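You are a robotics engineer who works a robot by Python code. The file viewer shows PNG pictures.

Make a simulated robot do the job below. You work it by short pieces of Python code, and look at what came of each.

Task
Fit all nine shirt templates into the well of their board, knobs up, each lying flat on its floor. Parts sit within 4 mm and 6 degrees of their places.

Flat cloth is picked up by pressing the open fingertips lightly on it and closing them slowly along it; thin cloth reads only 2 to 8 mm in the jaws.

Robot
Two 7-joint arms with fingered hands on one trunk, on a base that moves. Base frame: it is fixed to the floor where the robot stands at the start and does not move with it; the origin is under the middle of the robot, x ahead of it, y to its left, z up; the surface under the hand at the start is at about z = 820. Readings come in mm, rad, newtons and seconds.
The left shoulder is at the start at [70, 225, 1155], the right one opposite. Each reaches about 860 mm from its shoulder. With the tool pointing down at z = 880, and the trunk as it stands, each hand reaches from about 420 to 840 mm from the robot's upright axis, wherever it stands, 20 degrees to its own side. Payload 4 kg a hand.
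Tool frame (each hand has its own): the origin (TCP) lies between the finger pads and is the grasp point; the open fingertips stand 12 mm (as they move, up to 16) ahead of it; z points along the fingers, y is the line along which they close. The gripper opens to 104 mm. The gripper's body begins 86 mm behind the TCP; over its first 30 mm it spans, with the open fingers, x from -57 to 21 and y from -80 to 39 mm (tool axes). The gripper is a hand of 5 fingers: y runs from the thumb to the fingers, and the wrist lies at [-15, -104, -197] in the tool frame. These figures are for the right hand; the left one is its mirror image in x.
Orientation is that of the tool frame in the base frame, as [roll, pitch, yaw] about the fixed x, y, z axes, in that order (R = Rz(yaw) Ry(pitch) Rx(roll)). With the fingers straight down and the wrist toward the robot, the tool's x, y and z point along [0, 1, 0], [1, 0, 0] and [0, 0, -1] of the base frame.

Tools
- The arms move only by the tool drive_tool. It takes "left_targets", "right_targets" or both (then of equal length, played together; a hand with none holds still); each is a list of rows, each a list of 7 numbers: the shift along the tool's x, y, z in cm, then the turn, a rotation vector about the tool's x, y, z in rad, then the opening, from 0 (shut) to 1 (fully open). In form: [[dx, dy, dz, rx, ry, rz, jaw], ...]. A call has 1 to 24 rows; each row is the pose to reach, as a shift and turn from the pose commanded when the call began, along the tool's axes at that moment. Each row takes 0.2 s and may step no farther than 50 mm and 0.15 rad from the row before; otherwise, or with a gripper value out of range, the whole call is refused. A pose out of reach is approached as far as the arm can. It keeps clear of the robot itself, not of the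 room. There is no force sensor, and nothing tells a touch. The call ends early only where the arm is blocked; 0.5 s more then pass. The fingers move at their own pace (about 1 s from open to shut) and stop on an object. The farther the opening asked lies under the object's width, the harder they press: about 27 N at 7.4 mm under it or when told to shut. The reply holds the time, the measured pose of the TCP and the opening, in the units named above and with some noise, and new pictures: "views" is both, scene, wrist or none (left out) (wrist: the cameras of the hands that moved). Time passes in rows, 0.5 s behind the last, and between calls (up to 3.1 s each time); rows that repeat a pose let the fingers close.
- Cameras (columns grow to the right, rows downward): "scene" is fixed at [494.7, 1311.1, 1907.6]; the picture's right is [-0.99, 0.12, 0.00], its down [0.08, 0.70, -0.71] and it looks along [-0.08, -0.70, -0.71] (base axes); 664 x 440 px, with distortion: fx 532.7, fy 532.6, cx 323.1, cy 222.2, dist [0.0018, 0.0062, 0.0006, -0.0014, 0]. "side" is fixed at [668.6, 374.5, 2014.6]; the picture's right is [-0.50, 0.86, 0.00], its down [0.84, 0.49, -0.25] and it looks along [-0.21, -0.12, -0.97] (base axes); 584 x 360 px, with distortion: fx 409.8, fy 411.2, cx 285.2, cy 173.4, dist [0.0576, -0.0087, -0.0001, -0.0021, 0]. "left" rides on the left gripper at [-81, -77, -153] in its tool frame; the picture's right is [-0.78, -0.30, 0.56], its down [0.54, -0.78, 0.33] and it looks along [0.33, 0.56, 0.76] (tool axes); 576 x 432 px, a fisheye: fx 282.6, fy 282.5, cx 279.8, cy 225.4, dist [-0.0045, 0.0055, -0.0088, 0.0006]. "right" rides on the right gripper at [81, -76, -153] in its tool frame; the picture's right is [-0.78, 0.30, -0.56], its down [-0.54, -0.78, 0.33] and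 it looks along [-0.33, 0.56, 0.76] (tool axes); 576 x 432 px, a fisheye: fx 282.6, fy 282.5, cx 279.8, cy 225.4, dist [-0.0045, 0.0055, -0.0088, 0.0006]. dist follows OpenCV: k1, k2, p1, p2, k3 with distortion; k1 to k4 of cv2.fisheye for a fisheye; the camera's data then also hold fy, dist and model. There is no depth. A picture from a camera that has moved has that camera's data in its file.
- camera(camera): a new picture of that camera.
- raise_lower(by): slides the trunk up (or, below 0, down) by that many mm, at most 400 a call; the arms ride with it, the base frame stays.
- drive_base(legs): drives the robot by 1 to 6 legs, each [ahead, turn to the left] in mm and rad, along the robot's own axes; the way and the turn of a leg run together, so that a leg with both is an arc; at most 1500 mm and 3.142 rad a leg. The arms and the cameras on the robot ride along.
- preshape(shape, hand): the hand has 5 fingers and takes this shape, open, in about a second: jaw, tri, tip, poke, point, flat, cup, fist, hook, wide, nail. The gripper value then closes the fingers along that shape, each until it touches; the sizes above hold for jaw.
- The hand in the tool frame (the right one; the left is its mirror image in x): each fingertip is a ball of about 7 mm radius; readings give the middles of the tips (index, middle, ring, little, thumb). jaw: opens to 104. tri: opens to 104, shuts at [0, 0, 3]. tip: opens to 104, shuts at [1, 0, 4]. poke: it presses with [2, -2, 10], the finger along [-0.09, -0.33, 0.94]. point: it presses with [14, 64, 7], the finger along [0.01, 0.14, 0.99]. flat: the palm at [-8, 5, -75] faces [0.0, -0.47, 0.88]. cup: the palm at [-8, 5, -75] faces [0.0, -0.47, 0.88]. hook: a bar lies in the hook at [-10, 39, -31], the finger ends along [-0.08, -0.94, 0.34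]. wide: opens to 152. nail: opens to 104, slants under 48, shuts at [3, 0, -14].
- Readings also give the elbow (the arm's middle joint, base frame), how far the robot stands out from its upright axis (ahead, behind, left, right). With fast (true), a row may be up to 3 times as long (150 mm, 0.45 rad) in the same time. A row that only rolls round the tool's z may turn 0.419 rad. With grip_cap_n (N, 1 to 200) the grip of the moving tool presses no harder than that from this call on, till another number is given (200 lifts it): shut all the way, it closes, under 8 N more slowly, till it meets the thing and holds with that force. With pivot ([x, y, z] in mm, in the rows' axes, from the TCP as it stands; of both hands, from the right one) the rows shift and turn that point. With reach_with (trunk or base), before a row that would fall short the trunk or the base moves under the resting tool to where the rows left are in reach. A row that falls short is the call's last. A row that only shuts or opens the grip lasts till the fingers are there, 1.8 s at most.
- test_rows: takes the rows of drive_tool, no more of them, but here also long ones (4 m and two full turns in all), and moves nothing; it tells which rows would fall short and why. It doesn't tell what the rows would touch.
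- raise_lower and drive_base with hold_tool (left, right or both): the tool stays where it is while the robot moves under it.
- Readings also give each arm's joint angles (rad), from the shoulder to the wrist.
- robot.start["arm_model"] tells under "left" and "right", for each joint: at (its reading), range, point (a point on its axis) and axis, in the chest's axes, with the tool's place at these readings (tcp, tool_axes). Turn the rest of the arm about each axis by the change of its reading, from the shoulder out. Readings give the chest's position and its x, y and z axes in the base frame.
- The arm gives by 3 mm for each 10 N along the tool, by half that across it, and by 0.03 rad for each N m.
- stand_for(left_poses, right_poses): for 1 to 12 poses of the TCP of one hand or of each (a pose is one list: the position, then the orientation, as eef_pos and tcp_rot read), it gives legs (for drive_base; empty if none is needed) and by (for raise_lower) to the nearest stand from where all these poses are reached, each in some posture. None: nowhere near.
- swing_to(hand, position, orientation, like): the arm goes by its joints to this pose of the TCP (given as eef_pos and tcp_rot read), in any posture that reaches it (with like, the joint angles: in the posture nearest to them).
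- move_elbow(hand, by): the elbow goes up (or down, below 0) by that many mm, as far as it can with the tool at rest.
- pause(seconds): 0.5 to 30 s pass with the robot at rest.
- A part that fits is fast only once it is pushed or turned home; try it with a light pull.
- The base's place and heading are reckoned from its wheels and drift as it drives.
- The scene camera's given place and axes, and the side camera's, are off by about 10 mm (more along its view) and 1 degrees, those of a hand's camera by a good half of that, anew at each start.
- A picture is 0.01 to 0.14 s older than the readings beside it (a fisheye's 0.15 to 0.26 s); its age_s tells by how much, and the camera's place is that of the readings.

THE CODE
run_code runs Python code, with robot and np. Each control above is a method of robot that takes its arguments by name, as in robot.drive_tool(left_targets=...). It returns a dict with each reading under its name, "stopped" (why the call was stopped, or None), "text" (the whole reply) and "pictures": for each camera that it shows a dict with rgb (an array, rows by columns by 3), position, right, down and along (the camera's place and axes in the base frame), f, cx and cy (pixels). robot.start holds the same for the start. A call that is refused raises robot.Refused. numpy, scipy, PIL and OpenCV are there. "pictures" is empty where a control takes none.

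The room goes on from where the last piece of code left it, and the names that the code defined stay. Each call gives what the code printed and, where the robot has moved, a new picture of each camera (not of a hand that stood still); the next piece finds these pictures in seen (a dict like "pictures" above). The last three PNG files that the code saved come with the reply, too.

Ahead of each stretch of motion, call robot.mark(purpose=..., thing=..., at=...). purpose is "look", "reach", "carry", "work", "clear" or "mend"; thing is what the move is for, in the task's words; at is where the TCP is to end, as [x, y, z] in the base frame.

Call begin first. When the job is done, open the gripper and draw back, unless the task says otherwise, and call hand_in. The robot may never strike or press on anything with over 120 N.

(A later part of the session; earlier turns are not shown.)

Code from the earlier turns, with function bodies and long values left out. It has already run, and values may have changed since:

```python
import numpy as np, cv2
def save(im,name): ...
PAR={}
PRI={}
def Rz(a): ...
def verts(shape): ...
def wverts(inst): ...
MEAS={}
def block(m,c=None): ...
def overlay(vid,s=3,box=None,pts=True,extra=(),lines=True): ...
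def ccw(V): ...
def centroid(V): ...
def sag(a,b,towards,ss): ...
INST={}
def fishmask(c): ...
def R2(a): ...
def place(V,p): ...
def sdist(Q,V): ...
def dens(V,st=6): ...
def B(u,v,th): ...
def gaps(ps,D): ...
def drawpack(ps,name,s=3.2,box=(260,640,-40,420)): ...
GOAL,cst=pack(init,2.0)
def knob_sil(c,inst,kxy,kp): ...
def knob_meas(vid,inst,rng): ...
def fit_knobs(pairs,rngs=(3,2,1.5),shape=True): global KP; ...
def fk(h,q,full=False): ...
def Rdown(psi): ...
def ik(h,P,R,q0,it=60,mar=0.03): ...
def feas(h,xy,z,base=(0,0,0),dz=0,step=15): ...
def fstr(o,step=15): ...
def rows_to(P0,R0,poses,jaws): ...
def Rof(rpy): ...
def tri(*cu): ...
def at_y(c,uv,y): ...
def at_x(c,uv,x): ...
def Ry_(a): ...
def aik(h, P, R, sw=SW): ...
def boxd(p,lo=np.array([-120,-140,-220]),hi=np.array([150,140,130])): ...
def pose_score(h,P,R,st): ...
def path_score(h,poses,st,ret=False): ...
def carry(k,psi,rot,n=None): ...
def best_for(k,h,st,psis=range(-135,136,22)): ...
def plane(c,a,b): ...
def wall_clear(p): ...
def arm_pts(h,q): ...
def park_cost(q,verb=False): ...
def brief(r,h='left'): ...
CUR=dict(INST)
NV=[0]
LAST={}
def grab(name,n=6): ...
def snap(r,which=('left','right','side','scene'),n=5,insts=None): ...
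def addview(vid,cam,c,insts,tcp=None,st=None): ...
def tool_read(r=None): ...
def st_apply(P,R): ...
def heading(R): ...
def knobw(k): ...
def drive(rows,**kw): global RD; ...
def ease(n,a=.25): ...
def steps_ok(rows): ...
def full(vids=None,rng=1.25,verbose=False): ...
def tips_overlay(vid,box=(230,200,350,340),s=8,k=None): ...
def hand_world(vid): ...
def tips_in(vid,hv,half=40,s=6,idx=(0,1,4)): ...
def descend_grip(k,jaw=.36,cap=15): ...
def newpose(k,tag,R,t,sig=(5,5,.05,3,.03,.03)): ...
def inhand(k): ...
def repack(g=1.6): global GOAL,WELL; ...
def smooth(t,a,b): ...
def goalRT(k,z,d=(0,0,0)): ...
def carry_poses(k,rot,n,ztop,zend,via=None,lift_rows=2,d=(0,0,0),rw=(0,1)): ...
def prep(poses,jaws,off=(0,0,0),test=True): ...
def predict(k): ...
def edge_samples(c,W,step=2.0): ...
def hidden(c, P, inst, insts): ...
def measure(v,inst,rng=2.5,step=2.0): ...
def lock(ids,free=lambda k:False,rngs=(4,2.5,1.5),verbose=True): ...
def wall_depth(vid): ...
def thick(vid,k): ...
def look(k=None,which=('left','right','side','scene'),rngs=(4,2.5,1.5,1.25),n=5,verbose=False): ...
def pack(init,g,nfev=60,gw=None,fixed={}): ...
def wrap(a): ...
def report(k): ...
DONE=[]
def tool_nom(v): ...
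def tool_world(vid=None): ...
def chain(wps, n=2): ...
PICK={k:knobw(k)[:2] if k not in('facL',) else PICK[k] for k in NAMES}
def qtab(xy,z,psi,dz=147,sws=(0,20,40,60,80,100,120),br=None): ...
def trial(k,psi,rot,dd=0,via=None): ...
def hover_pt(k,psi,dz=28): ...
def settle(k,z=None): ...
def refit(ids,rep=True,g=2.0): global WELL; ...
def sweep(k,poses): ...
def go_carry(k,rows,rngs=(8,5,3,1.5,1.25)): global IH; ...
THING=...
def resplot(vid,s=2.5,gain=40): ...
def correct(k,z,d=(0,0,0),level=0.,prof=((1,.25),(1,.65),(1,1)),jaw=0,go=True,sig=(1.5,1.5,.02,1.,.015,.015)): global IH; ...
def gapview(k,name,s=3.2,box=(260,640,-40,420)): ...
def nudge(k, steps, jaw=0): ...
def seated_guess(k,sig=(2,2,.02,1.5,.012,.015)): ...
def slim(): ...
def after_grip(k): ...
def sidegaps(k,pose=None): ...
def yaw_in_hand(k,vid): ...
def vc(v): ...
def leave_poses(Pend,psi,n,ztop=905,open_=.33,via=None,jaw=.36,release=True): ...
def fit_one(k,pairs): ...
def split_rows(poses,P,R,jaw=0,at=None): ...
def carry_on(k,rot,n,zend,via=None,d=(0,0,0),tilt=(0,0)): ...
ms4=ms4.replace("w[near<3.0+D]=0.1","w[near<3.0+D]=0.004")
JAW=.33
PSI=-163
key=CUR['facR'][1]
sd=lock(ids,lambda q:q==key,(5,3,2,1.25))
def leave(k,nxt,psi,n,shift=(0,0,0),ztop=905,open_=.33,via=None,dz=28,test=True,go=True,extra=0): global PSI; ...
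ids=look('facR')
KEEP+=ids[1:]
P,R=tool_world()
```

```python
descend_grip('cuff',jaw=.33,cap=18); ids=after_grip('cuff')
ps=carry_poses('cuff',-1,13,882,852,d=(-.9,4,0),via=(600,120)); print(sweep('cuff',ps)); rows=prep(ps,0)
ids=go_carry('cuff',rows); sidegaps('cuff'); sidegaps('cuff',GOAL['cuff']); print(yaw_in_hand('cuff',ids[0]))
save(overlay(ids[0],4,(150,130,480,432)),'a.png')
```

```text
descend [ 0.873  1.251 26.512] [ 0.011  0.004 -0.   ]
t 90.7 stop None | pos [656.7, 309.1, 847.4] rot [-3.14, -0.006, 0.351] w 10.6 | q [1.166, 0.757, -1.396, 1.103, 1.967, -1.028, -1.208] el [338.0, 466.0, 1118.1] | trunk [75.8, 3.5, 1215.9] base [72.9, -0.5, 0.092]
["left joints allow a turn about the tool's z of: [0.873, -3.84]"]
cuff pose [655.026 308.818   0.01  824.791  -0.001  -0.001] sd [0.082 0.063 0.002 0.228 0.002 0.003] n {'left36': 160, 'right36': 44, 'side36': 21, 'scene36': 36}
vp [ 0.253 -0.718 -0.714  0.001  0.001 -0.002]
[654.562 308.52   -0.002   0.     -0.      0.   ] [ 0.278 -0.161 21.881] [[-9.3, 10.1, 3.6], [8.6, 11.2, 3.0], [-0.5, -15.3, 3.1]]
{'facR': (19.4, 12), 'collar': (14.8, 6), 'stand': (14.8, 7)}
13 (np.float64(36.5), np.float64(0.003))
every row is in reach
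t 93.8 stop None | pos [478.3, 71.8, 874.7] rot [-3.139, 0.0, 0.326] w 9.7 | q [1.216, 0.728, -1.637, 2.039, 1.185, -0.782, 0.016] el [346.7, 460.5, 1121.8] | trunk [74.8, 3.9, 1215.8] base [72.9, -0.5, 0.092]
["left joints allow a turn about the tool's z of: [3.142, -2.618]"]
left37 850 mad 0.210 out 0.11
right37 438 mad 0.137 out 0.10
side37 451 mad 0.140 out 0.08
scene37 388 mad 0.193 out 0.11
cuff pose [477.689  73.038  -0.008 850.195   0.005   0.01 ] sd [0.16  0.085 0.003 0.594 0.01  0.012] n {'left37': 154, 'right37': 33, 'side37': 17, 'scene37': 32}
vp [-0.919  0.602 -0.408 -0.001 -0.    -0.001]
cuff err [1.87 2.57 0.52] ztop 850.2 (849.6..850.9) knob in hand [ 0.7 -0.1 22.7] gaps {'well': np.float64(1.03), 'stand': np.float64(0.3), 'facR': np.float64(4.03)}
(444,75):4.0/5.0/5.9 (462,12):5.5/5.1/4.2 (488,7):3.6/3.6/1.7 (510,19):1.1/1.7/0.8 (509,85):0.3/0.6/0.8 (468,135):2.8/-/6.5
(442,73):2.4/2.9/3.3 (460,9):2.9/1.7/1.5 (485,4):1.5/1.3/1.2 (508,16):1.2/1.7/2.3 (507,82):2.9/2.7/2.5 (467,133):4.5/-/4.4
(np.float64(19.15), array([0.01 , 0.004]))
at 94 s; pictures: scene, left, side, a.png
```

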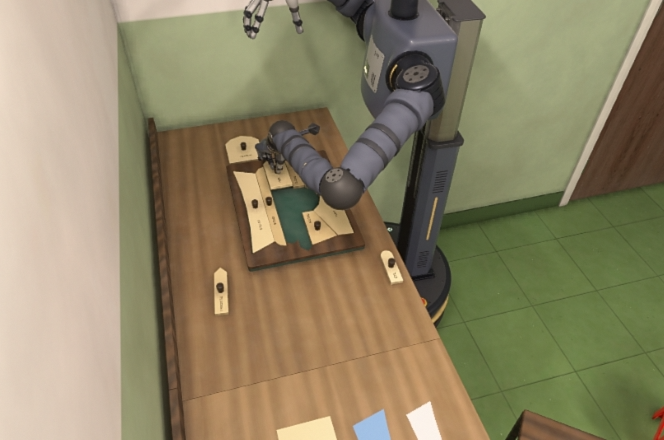

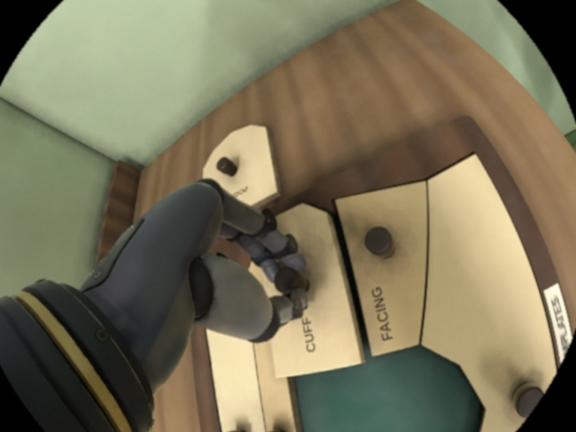

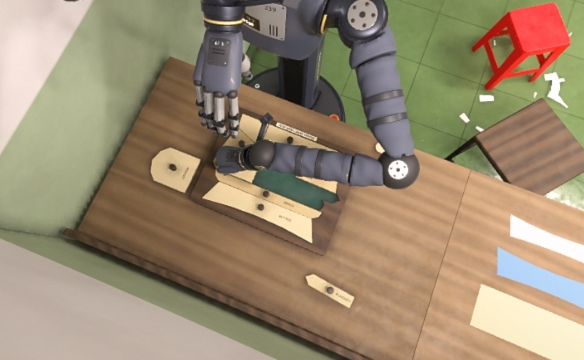

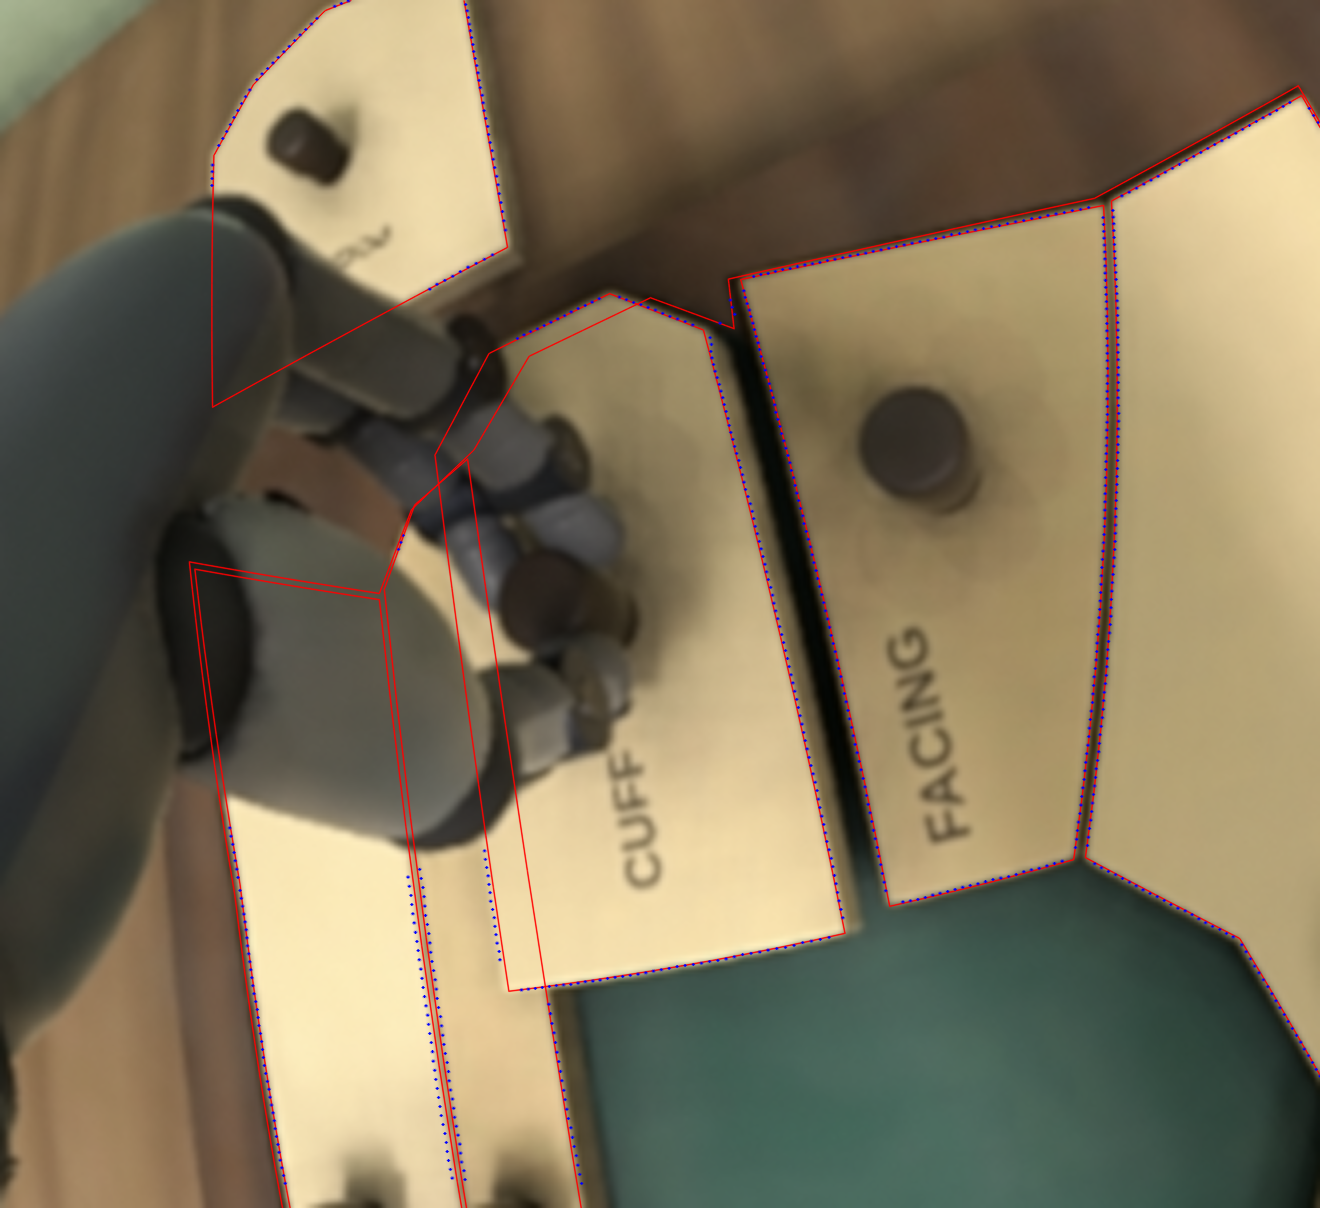

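```python
nudge('cuff',[(-1.0,.6,-1.5,-.3),(-1.4,1,-3.8,-.5),(-1.4,1,-7.5,-.5),(-1.4,1,-11.5,-.5),(-1.4,1,-14.2,-.5)])
g=GOAL['cuff']; newpose('cuff',NV[0]+1,Rz(g[2]),np.r_[g[:2]+[-.3,3.5],837],(2,2,.02,3,.05,.05))
ids=look('cuff',rngs=(5,3,2,1.25)); report('cuff'); sidegaps('cuff'); print(tool_world()[0])
save(overlay(ids[0],4,(150,130,480,432),pts=False),'a.png')
```

```text
t 95.1 stop None | pos [476.2, 74.6, 859.9] rot [-3.131, -0.002, 0.319] w 9.7 | q [1.194, 0.728, -1.651, 2.023, 1.168, -0.768, -0.005] el [342.0, 458.5, 1116.3] | trunk [74.6, 4.0, 1215.8] base [72.9, -0.5, 0.092]
["left joints allow a turn about the tool's z of: [3.142, -1.745]"]
cuff pose [474.888  75.418  -0.017 837.31    0.005  -0.005] sd [0.225 0.075 0.003 0.334 0.005 0.02 ] n {'left38': 157, 'right38': 33, 'side38': 15, 'scene38': 32}
vp [-0.159  0.818  1.459  0.002  0.     0.001]
cuff err [-0.93  4.95 -0.02] ztop 837.3 (836.9..837.8) knob in hand [ 0.5  0.  22.5] gaps {'well': np.float64(4.94), 'stand': np.float64(2.68), 'facR': np.float64(2.15)}
(441,77):3.0/2.6/3.0 (459,14):3.6/5.2/5.0 (484,9):5.6/6.4/5.7 (507,21):5.1/5.6/3.7 (506,87):3.2/2.9/2.7 (466,138):4.7/-/6.9
[474.979  73.692 859.795]
at 95 s; pictures: scene, left, side, a.png
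```

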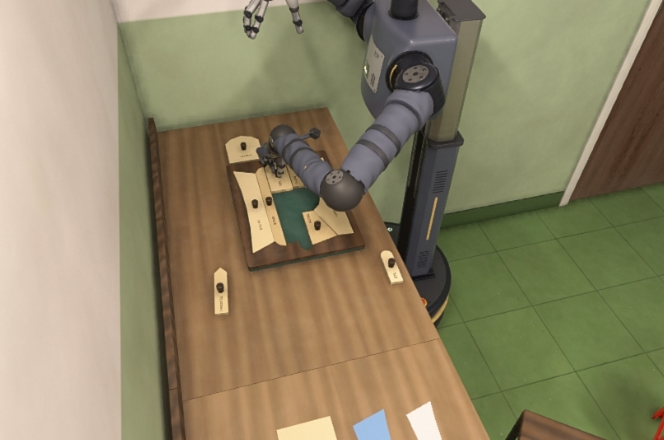

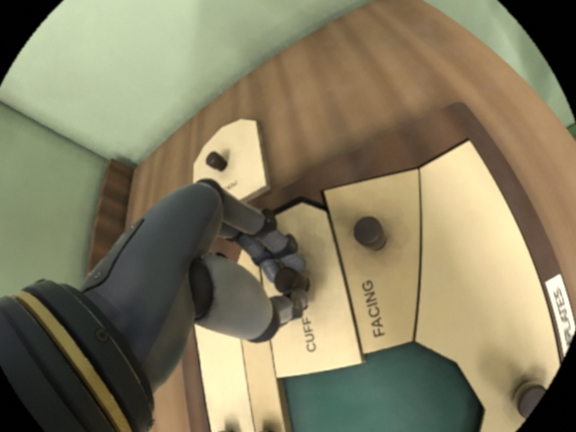

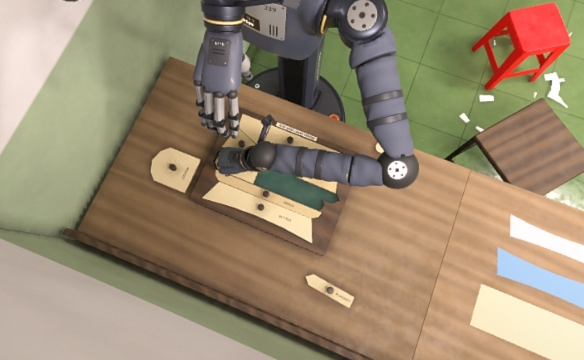

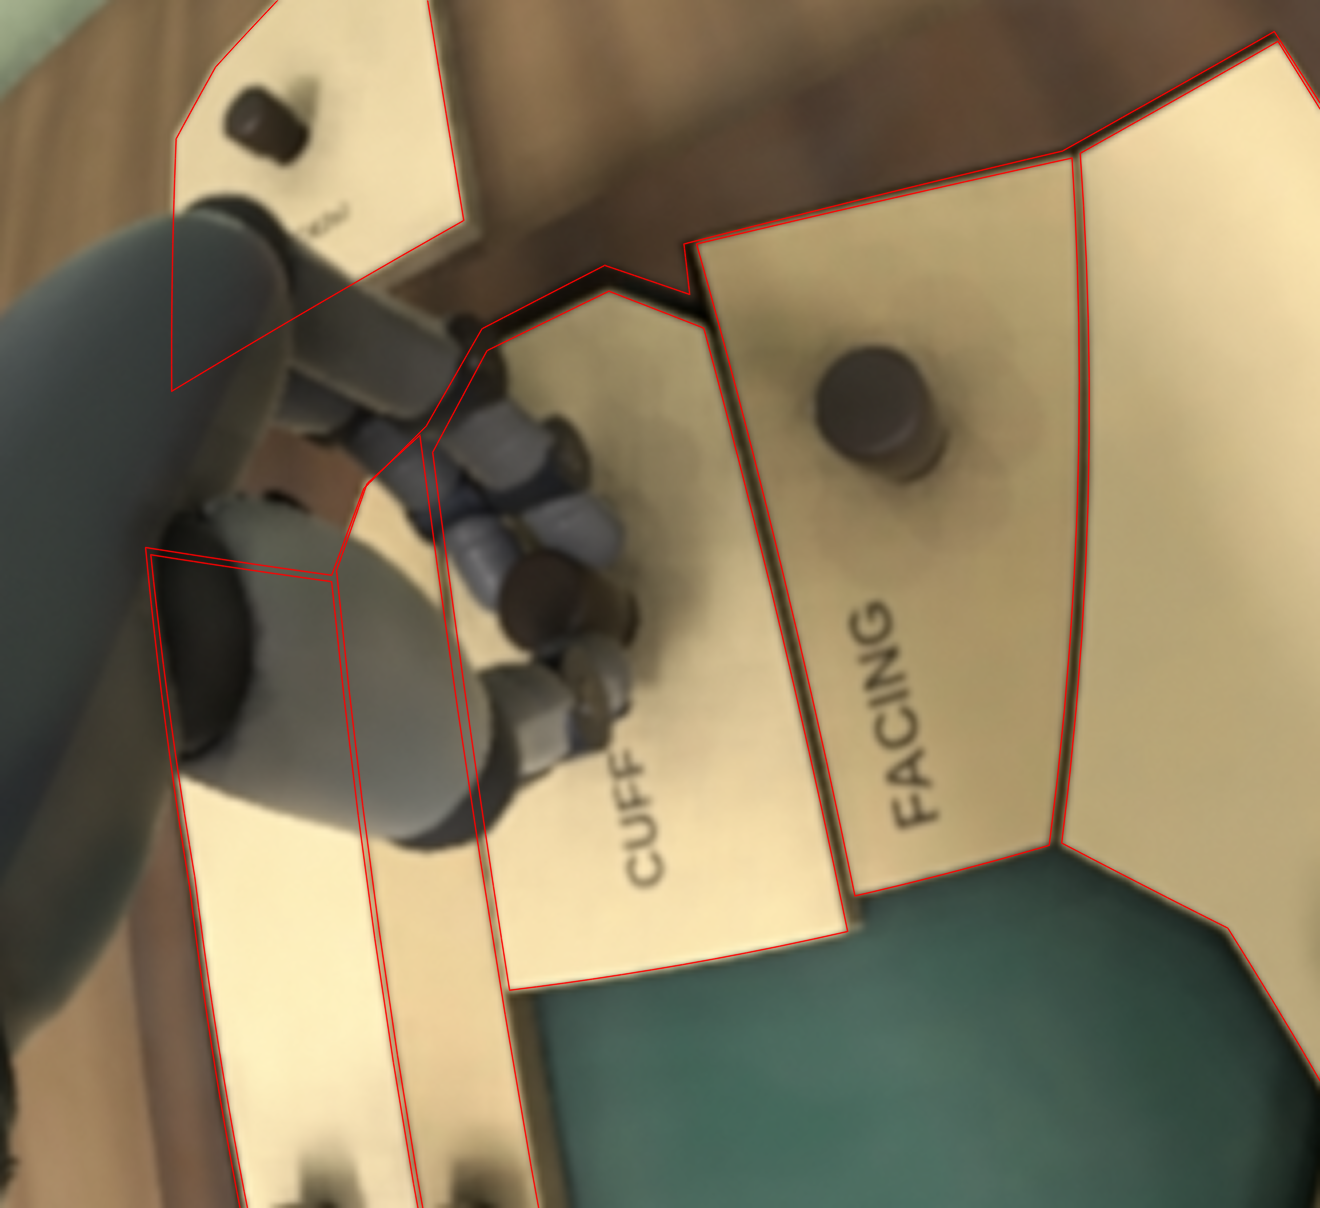

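```python
PSI=-71; PICK['placket']=knobw('placket')[:2]; PICK['tab']=knobw('tab')[:2]
for psi in (55,70): print(psi,trial('placket',psi,-174))
report('facL'); sidegaps('placket',GOAL['placket'])
leave('cuff','placket',66,19,shift=(.9,-6.8,-.9),ztop=912,go=False)
```

```text
55 every row is in reach
70 every row is in reach
facL err [ 0.86  0.89 -0.89] ztop 0.0 (836.6..836.6) knob in hand [ -16.7 -251.3   25.9] gaps {'well': np.float64(0.53), 'yoke': np.float64(1.34)}
(441,308):-/-/1.6 (423,378):1.2/1.6/1.9 (407,375):1.3/1.5/1.3 (410,303):0.3/1.1/2.0 (434,243):3.1/-/-
[(24, (np.float64(28.4), np.float64(0.148)))]
every row is in reach
at 95 s; pictures: scene, side
```

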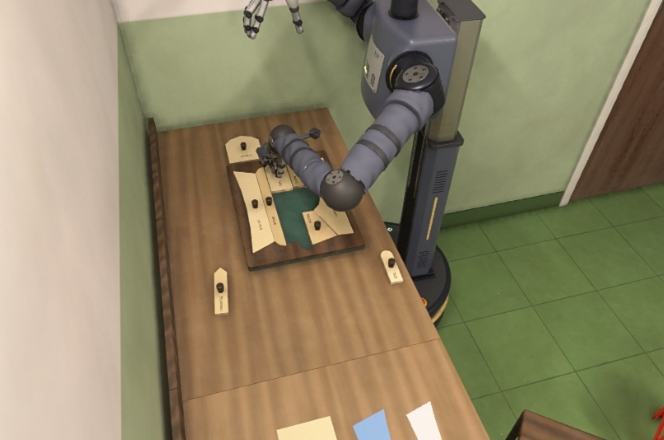

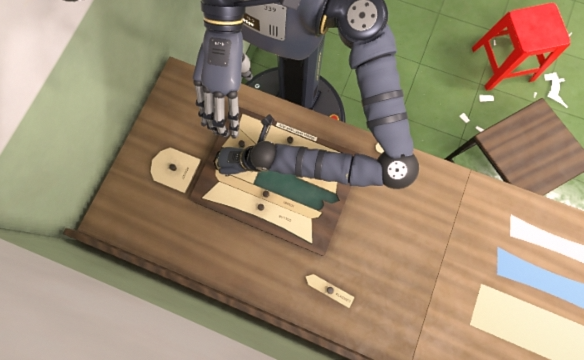

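```python
leave('cuff','placket',66,19,shift=(.9,-6.8,-.9),ztop=912,test=False)
PAR['pf_cuff'][:3]=GOAL['cuff']; PRI['pf_cuff']=(PAR['pf_cuff'].copy(),PRI['pf_cuff'][1])
ids=look('cuff'); KEEP+=ids[1:]
for kk in [kk for kk in MEAS if kk[0] in('left38',)]: MEAS.pop(kk)
slim(); refit(ids+['left37']); report('cuff'); sidegaps('cuff'); fit_one('placket',[(ids[0],CUR['placket']),('side1',INST['placket'])])
P,R=tool_world(); print('knob',R.T@(knobw('placket')-P),heading(R))
save(overlay(ids[2],6,(180,100,380,260),lines=False,pts=False),'a.png')
```

```text
[(24, (np.float64(28.4), np.float64(0.148)))]
t 101.1 stop None | pos [644.4, 483.1, 872.5] rot [-3.136, 0.0, 2.724] w 34.6 | q [1.119, 0.901, -1.328, 1.412, 0.667, -1.435, 1.66] el [301.3, 496.2, 1126.1] | trunk [74.8, 4.1, 1214.3] base [72.9, -0.5, 0.092]
["left joints allow a turn about the tool's z of: [2.443, -1.396]"]
cuff pose [475.702  69.217  -0.016   0.     -0.     -0.   ] sd [0.676 0.246 0.015 0.001 0.    0.   ] n {'right39': 70, 'side39': 53, 'scene39': 27}
vp [-0.539 -0.999  1.491 -0.     0.    -0.001]
yoke-well 1.18; pocket-well 55.59; pocket-yoke 1.93; pocket-stand 1.94; pocket-tab 1.90; collar-well 1.37; collar-stand 2.45; stand-well 1.11; stand-tab 2.00; cuff-well 1.14; cuff-pocket 1.88; cuff-stand 2.18; cuff-facR 1.96; placket-well 1.26; placket-pocket 1.87; placket-tab 1.99; tab-well 1.32; facL-well 1.59; facL-yoke 1.97; facL-pocket 2.04; facL-placket 1.95; facR-well 1.57; facR-yoke 1.97; facR-pocket 2.14
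zt,zr,zw [824.392] [836.396] [836.513] [0.278] cam [-4.102 -2.173 -1.415 -0.002 -0.    -0.007]
cuff err [-0.1  -1.27  0.01] ztop 0.0 (836.5..836.5) knob in hand [ -15.1 -447.    39.2] gaps {'well': np.float64(-0.09), 'stand': np.float64(2.87), 'facR': np.float64(1.81)}
(442,71):1.9/2.5/3.1 (460,8):1.4/0.7/0.3 (485,3):0.3/0.1/-0.1 (508,15):0.4/1.0/1.5 (507,81):3.2/3.0/2.9 (467,132):4.8/-/3.8
placket knob [-0.017  0.807]
knob [-0.147  2.775 48.914] 66.05608864746188
at 101 s; pictures: scene, left, side, a.png
```

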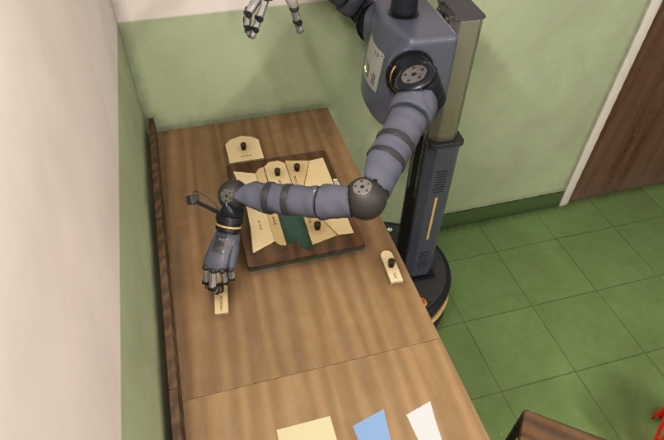

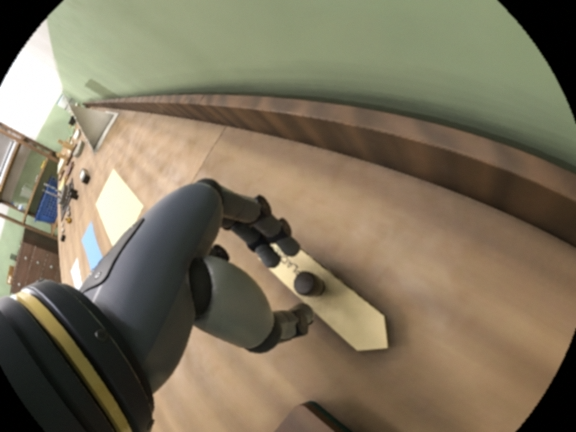

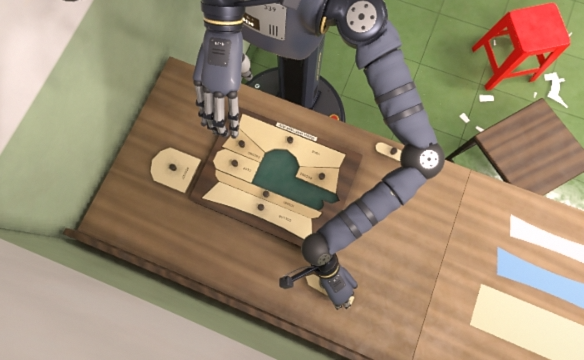

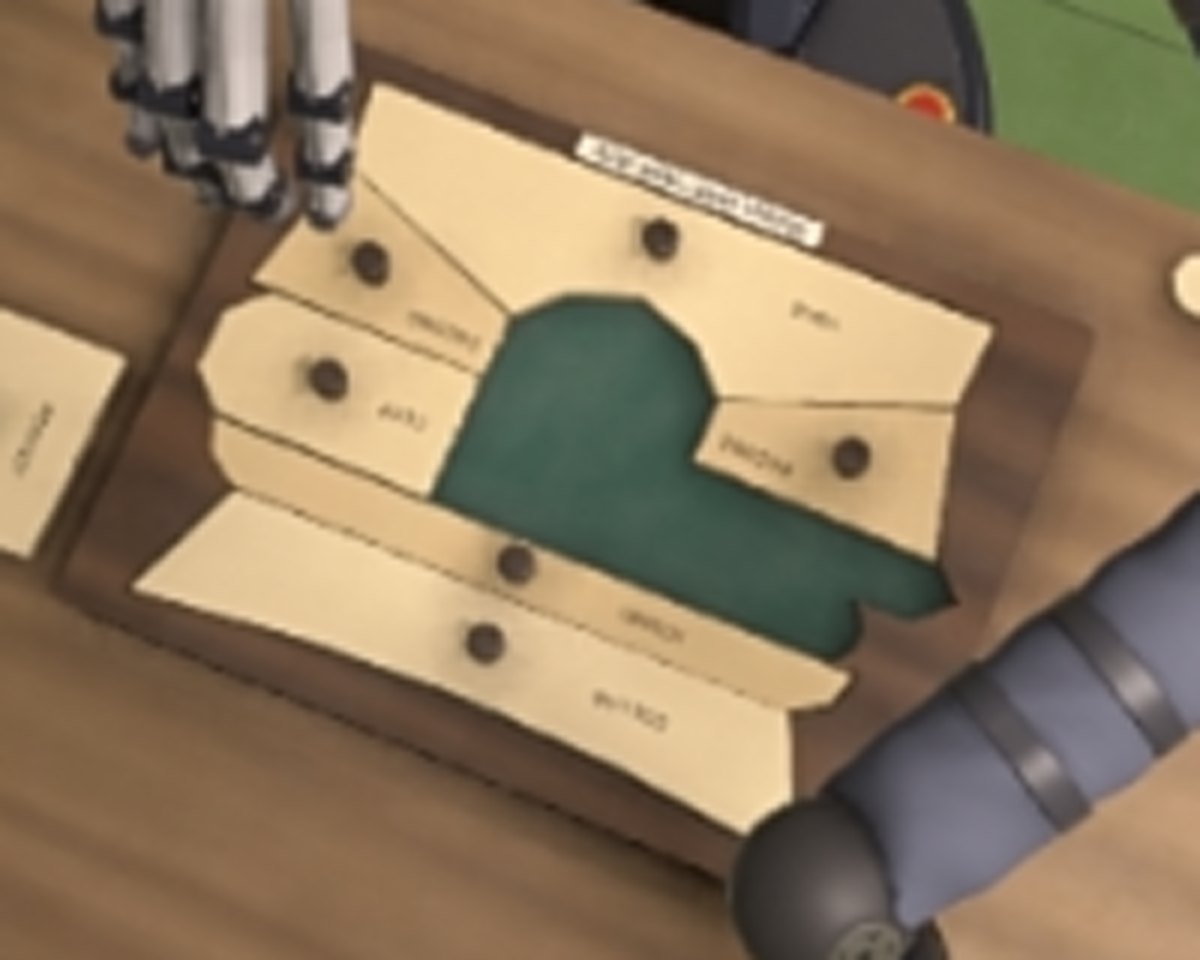

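```python
EU=np.array([-np.sin(np.radians(8.1)),np.cos(np.radians(8.1))]); EV=np.array([EU[1],-EU[0]])  # left, far along the board
descend_grip('placket',jaw=.33,cap=18); ids=after_grip('placket')
DP=np.r_[-33*EU+3.5*EV,0]; sidegaps('placket',GOAL['placket']+DP)
ps=carry_poses('placket',-174,24,880,852,d=DP,lift_rows=1,via=(500,370)); print(sweep('placket',ps)); rows=prep(ps,0)
```

```text
descend [-0.393  2.163 27.418] [-0.005  0.002  0.   ]
t 103.4 stop None | pos [647.3, 484.8, 844.6] rot [3.139, 0.0, 2.723] w 10.3 | q [1.077, 0.869, -1.337, 1.351, 0.632, -1.382, 1.676] el [303.4, 490.8, 1114.1] | trunk [74.8, 4.0, 1214.3] base [72.9, -0.5, 0.092]
["left joints allow a turn about the tool's z of: [1.222, -1.222]"]
placket pose [645.496 485.327   0.005 824.192   0.002  -0.001] sd [0.222 0.441 0.002 0.435 0.003 0.004] n {'left40': 98, 'right40': 14, 'side40': 17, 'scene40': 28}
vp [ 0.84   1.554  1.427 -0.001  0.    -0.001]
[645.176 484.248   0.003  -0.     -0.     -0.   ] [ 0.628 -0.185 19.888] [[-9.2, 12.3, 4.0], [9.3, 12.6, 3.7], [0.4, -14.0, 2.7]]
(449,276):-/-/- (431,346):5.2/6.2/- (416,343):-/-/4.9 (418,271):4.5/5.3/- (442,211):-/-/-
{'facL': (21.7, 23), 'stand': (36.1, 21)}
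24 (np.float64(25.8), np.float64(0.145))
every row is in reach
at 103 s; pictures: scene, left, side
```

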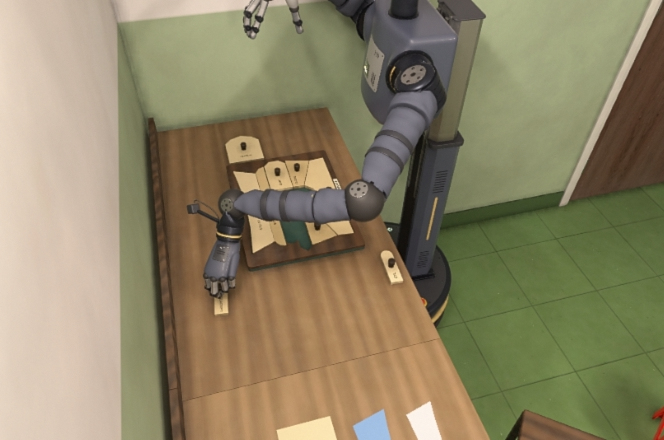

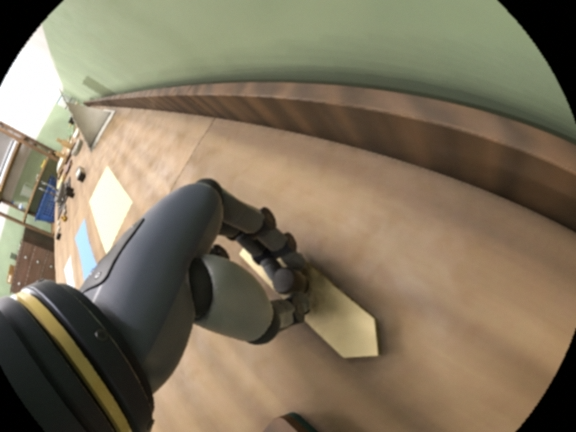

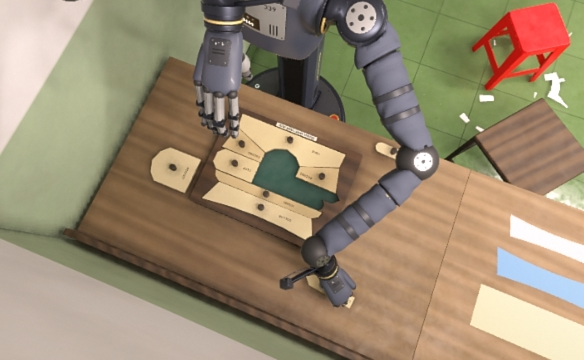

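```python
ids=go_carry('placket',rows); PSI=-108; sidegaps('placket'); print(yaw_in_hand('placket',ids[0]))
p=PAR[CUR['placket'][1]]; e=p[:2]-GOAL['placket'][:2]; print('u,v',e@EU,e@EV)
save(overlay(ids[0],4,(170,130,500,432),pts=False),'a.png')
```

```text
t 108.7 stop None | pos [433.5, 276.6, 871.7] rot [3.14, -0.007, -0.314] w 9.1 | q [1.091, 1.164, -1.445, 1.89, 1.95, -1.168, -1.447] el [228.1, 540.1, 1152.8] | trunk [74.1, 4.1, 1213.7] base [72.9, -0.5, 0.092]
["left joints allow a turn about the tool's z of: [2.443, -3.491]"]
left41 1003 mad 0.203 out 0.16
right41 636 mad 0.255 out 0.15
side41 542 mad 0.222 out 0.07
scene41 384 mad 0.240 out 0.09
placket pose [432.875 275.146  -2.974 852.654   0.003  -0.028] sd [0.158 0.162 0.002 0.609 0.006 0.021] n {'left41': 100, 'right41': 34, 'side41': 5, 'scene41': 24}
vp [ 0.289  1.437  0.353  0.001  0.    -0.002]
placket err [  7.98 -34.74   3.51] ztop 852.7 (852.1..853.3) knob in hand [ 1.6  1.5 18.4] gaps {'well': np.float64(6.8), 'facL': np.float64(0.41)}
(449,274):-/-/- (427,343):7.2/-/- (412,340):-/7.6/0.8 (418,268):0.7/5.1/- (446,209):-/-/-
(np.float64(152.34), array([-0.017,  0.012]))
u,v -35.513721453916844 3.008860542526312
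at 109 s; pictures: scene, left, side, a.png
```

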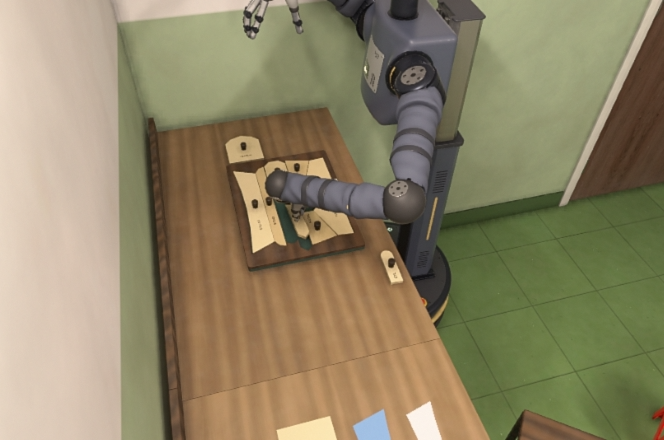

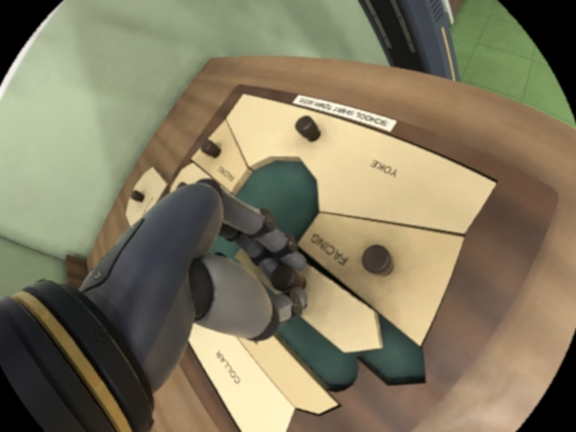

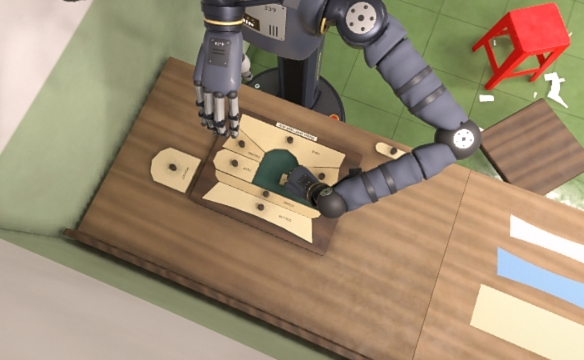

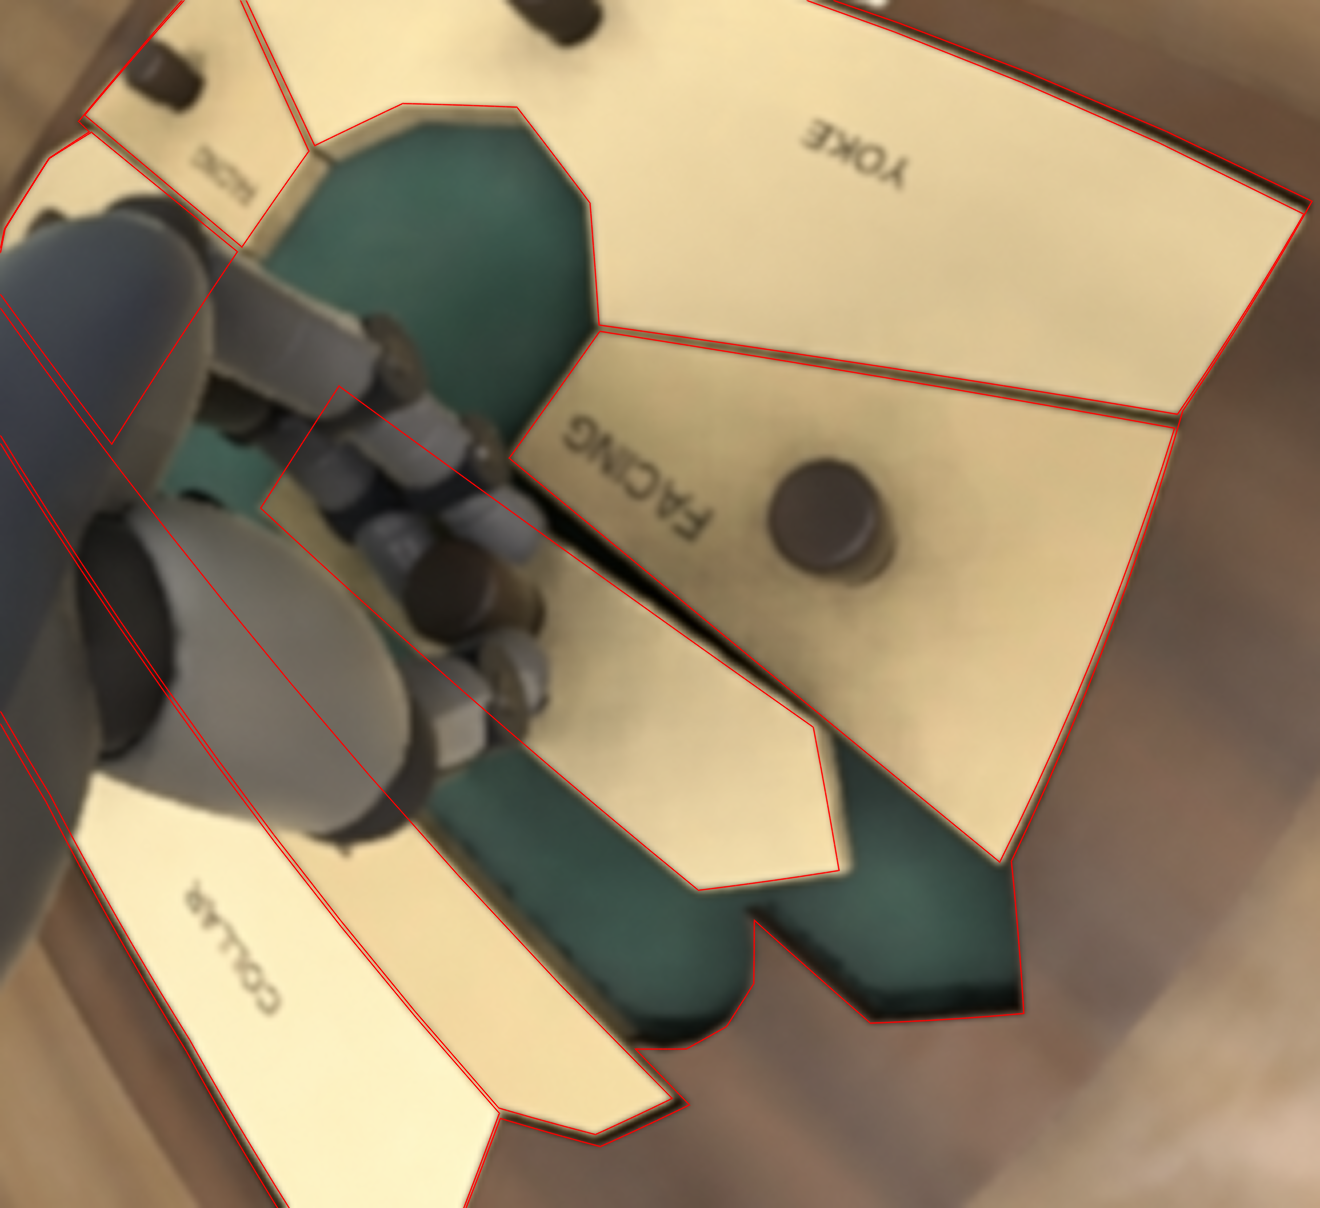

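```python
import inspect
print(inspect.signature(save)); print(LAST, DONE, EU, EV)
report('placket'); sidegaps('placket'); print(GOAL['placket'], verts('placket'))
print(tool_world()[0], heading(tool_world()[1]))
save(overlay(LAST['left'],2,pts=False),'a.png') if True else None
```

```text
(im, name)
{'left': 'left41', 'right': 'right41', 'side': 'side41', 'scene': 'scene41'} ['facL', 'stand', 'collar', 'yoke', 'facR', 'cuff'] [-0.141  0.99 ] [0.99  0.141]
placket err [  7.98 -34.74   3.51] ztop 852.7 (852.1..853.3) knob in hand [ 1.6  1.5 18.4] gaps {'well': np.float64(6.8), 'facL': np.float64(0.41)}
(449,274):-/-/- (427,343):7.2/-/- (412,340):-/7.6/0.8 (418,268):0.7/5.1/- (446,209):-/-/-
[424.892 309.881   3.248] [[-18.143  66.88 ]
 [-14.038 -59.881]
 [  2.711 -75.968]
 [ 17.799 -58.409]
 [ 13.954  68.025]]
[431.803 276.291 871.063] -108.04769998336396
at 109 s; pictures: a.png
```

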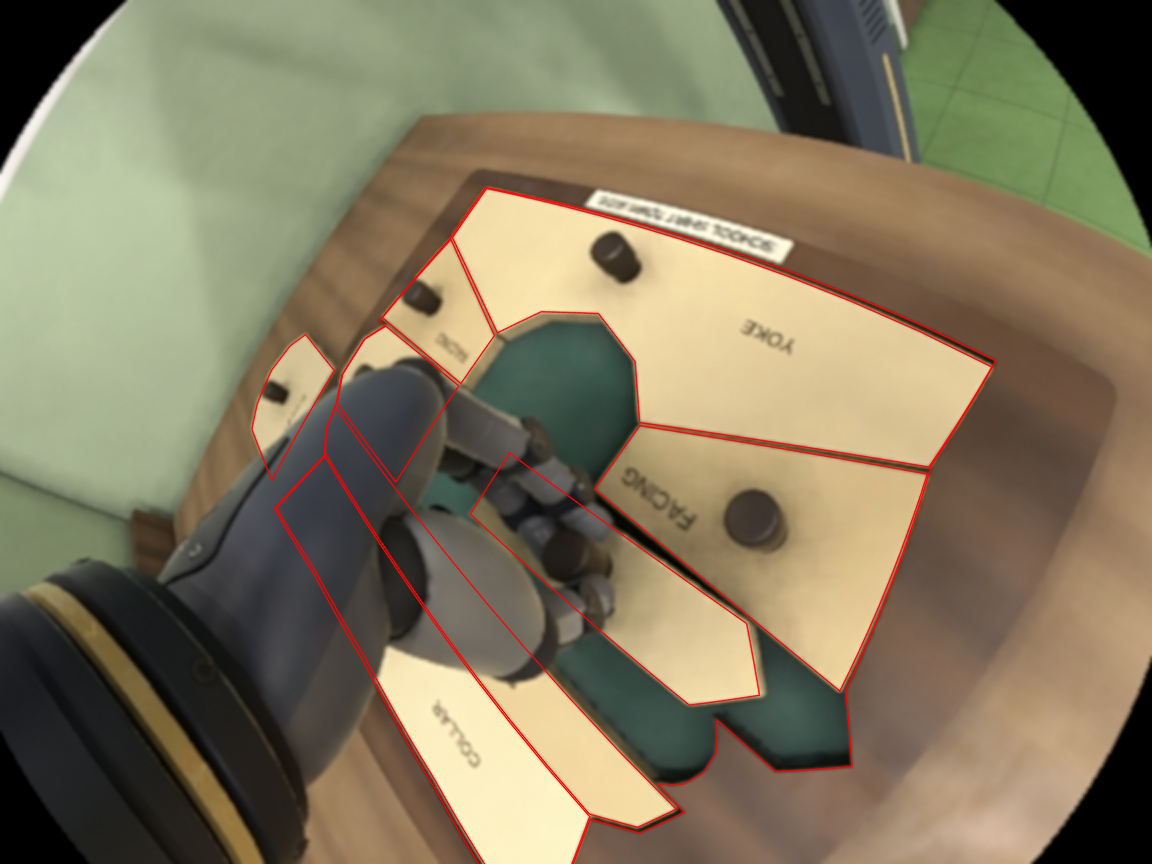

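```python
k='placket'
for u,v in [(-35.5,3),(-35.5,5),(-30,3),(-20,2),(-10,1),(-5,.7),(0,.5),(0,0)]:
    d=np.r_[u*EU+v*EV,0]; print(u,v,end=' '); sidegaps(k,GOAL[k]+d)
import matplotlib; matplotlib.use('Agg')
```

```text
-35.5 3 (449,273):-/-/- (431,343):7.6/6.7/- (416,341):-/-/4.4 (418,269):4.0/4.8/- (442,208):-/-/-
-35.5 5 (451,274):-/-/- (433,344):8.0/4.7/- (417,341):-/-/6.4 (420,269):6.0/6.8/- (444,209):-/-/-
-30 3 (448,279):-/-/6.5 (430,349):2.2/6.7/- (415,346):-/-/4.3 (417,274):3.9/4.7/- (441,214):-/-/-
-20 2 (446,289):-/-/-0.4 (428,359):0.1/7.7/- (412,356):-/-/3.2 (414,284):2.7/3.5/- (439,224):-/-/-
-10 1 (444,298):-/-/0.6 (426,368):1.1/7.6/7.8 (410,366):8.5/-/2.0 (412,294):1.6/2.4/7.5 (437,233):-/-/-
-5 0.7 (443,303):-/-/0.9 (425,373):1.4/4.4/4.6 (409,371):5.3/5.5/1.6 (411,299):1.2/2.0/3.3 (436,238):6.7/-/-
0 0.5 (442,308):-/-/1.1 (424,378):0.9/1.1/1.4 (408,376):1.7/1.9/1.7 (410,303):0.9/1.7/2.5 (435,243):3.6/-/-
0 0 (441,308):-/-/1.6 (423,378):1.3/1.5/1.7 (408,376):1.3/1.5/1.3 (410,303):0.4/1.2/2.0 (434,243):3.1/-/-
Traceback (most recent call last):
  File "code88", line 4, in <module>
    import matplotlib; matplotlib.use('Agg')
    ^^^^^^^^^^^^^^^^^
ModuleNotFoundError: No module named 'matplotlib'
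at 109 s; pictures: none, as the robot has not moved
```

```python
k='placket'
robot.mark(purpose='carry',thing=THING[k],at=[433,275,856])
correct(k,837.6,d=np.r_[-35.5*EU+3.2*EV,0],prof=((.8,.15),(1,.4),(1,.75),(1,1)))
ids=look(k); report(k); sidegaps(k); print(yaw_in_hand(k,LAST['left']) if False else '')
save(overlay(LAST['left'],2,pts=False),'a.png')
```

```text
correct [  0.187   0.041 -15.054] deg [-0.     0.    -3.514]
t 109.9 stop None | pos [434.6, 277.9, 857.0] rot [3.139, -0.01, -0.378] w 9.1 | q [1.07, 1.131, -1.452, 1.848, 1.943, -1.19, -1.52] el [236.6, 536.2, 1139.8] | trunk [74.1, 4.0, 1213.7] base [72.9, -0.5, 0.092]
["left joints allow a turn about the tool's z of: [2.443, -3.491]"]
placket pose [432.739 274.91   -3.038 838.067  -0.     -0.033] sd [0.123 0.139 0.002 0.431 0.005 0.013] n {'left42': 95, 'right42': 31, 'side42': 5, 'scene42': 19}
vp [-1.292  0.853  0.763 -0.001 -0.001 -0.001]
placket err [  7.85 -34.97  -0.18] ztop 838.1 (837.3..838.9) knob in hand [ 1.7  1.5 18.7] gaps {'well': np.float64(4.72), 'facL': np.float64(4.0)}
(449,273):-/-/- (431,343):7.8/6.6/- (416,341):-/-/4.5 (417,268):4.0/4.7/- (442,208):-/-/-
at 110 s; pictures: scene, left, side, a.png
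```

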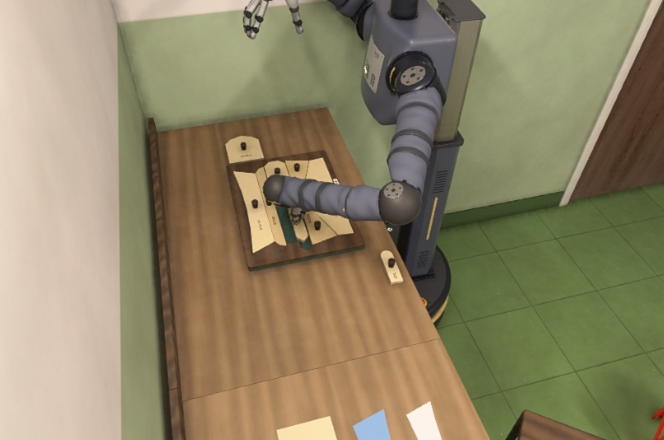

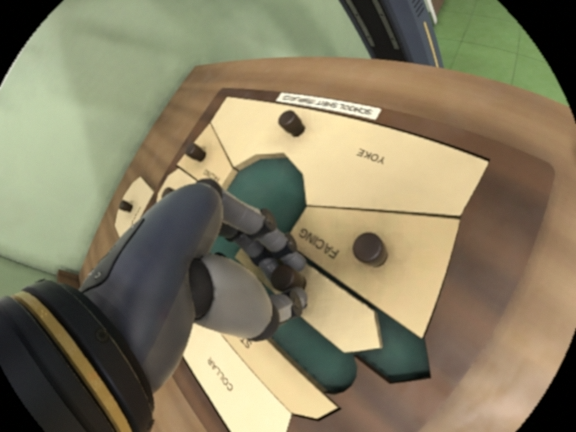

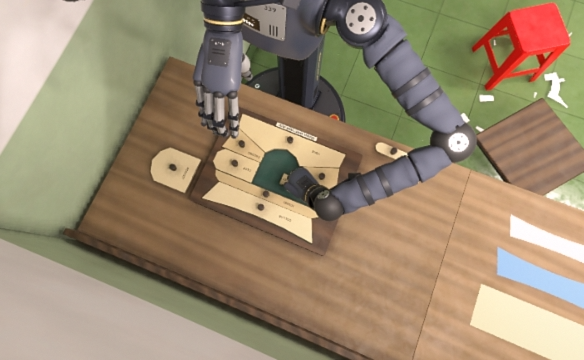

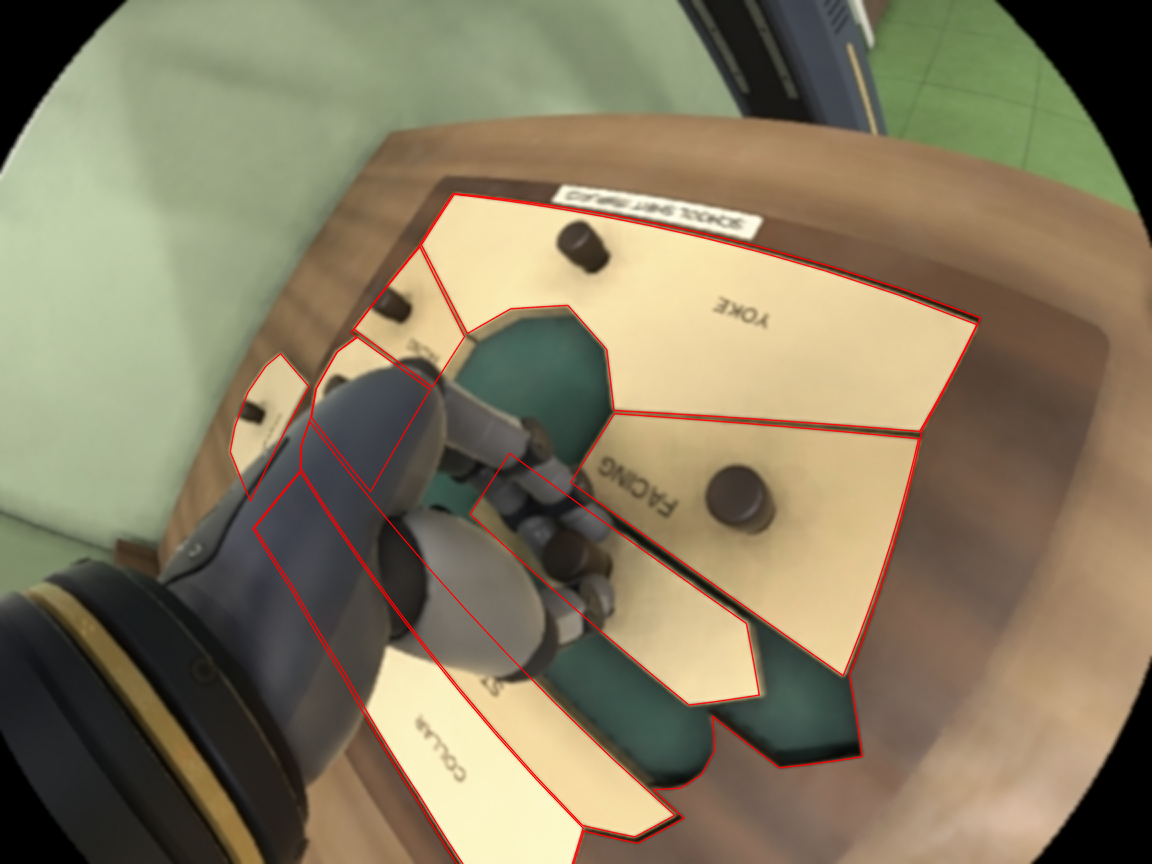

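```python
k='placket'
robot.mark(purpose='carry',thing=THING[k],at=[427,312,856])
IH=inhand(k)
st=[(*(u*EU+v*EV),dz,.1) for u,v,dz in [(4,-1.9,-.3),(13,-2.4,-.5),(25,-2.4,-.5),(32.5,-2.4,-.5),(35.4,-2.4,-.5)]]
nudge(k,st)
P,R=tool_world(); newpose(k,NV[0]+1,R@IH[0],P+R@IH[1],(2,2,.03,1.5,.02,.02))
ids=look(k); report(k); sidegaps(k)
save(overlay(LAST['left'],2,pts=False),'a.png')
```

```text
t 111.2 stop None | pos [426.9, 310.6, 856.7] rot [3.138, -0.01, -0.378] w 9.1 | q [1.065, 1.201, -1.461, 1.82, 1.983, -1.213, -1.62] el [219.7, 542.6, 1148.3] | trunk [74.1, 4.2, 1217.2] base [72.9, -0.5, 0.092]
["left joints allow a turn about the tool's z of: [2.269, -1.047]"]
placket pose [429.264 274.505  -3.047 836.875   0.002  -0.03 ] sd [0.453 1.98  0.013 1.062 0.019 0.02 ] n {'left43': 25, 'right43': 14, 'side43': 6, 'scene43': 10}
vp [-0.572  0.373 -0.491 -0.001 -0.001 -0.002]
placket err [  4.37 -35.38  -0.66] ztop 836.9 (836.3..837.5) knob in hand [17.7 31.  19. ] gaps {'well': np.float64(6.88), 'facL': np.float64(0.99)}
(446,273):-/-/- (428,343):8.1/-/- (413,340):-/8.8/1.5 (414,268):1.0/1.1/- (438,208):-/-/-
at 111 s; pictures: scene, left, side, a.png
```

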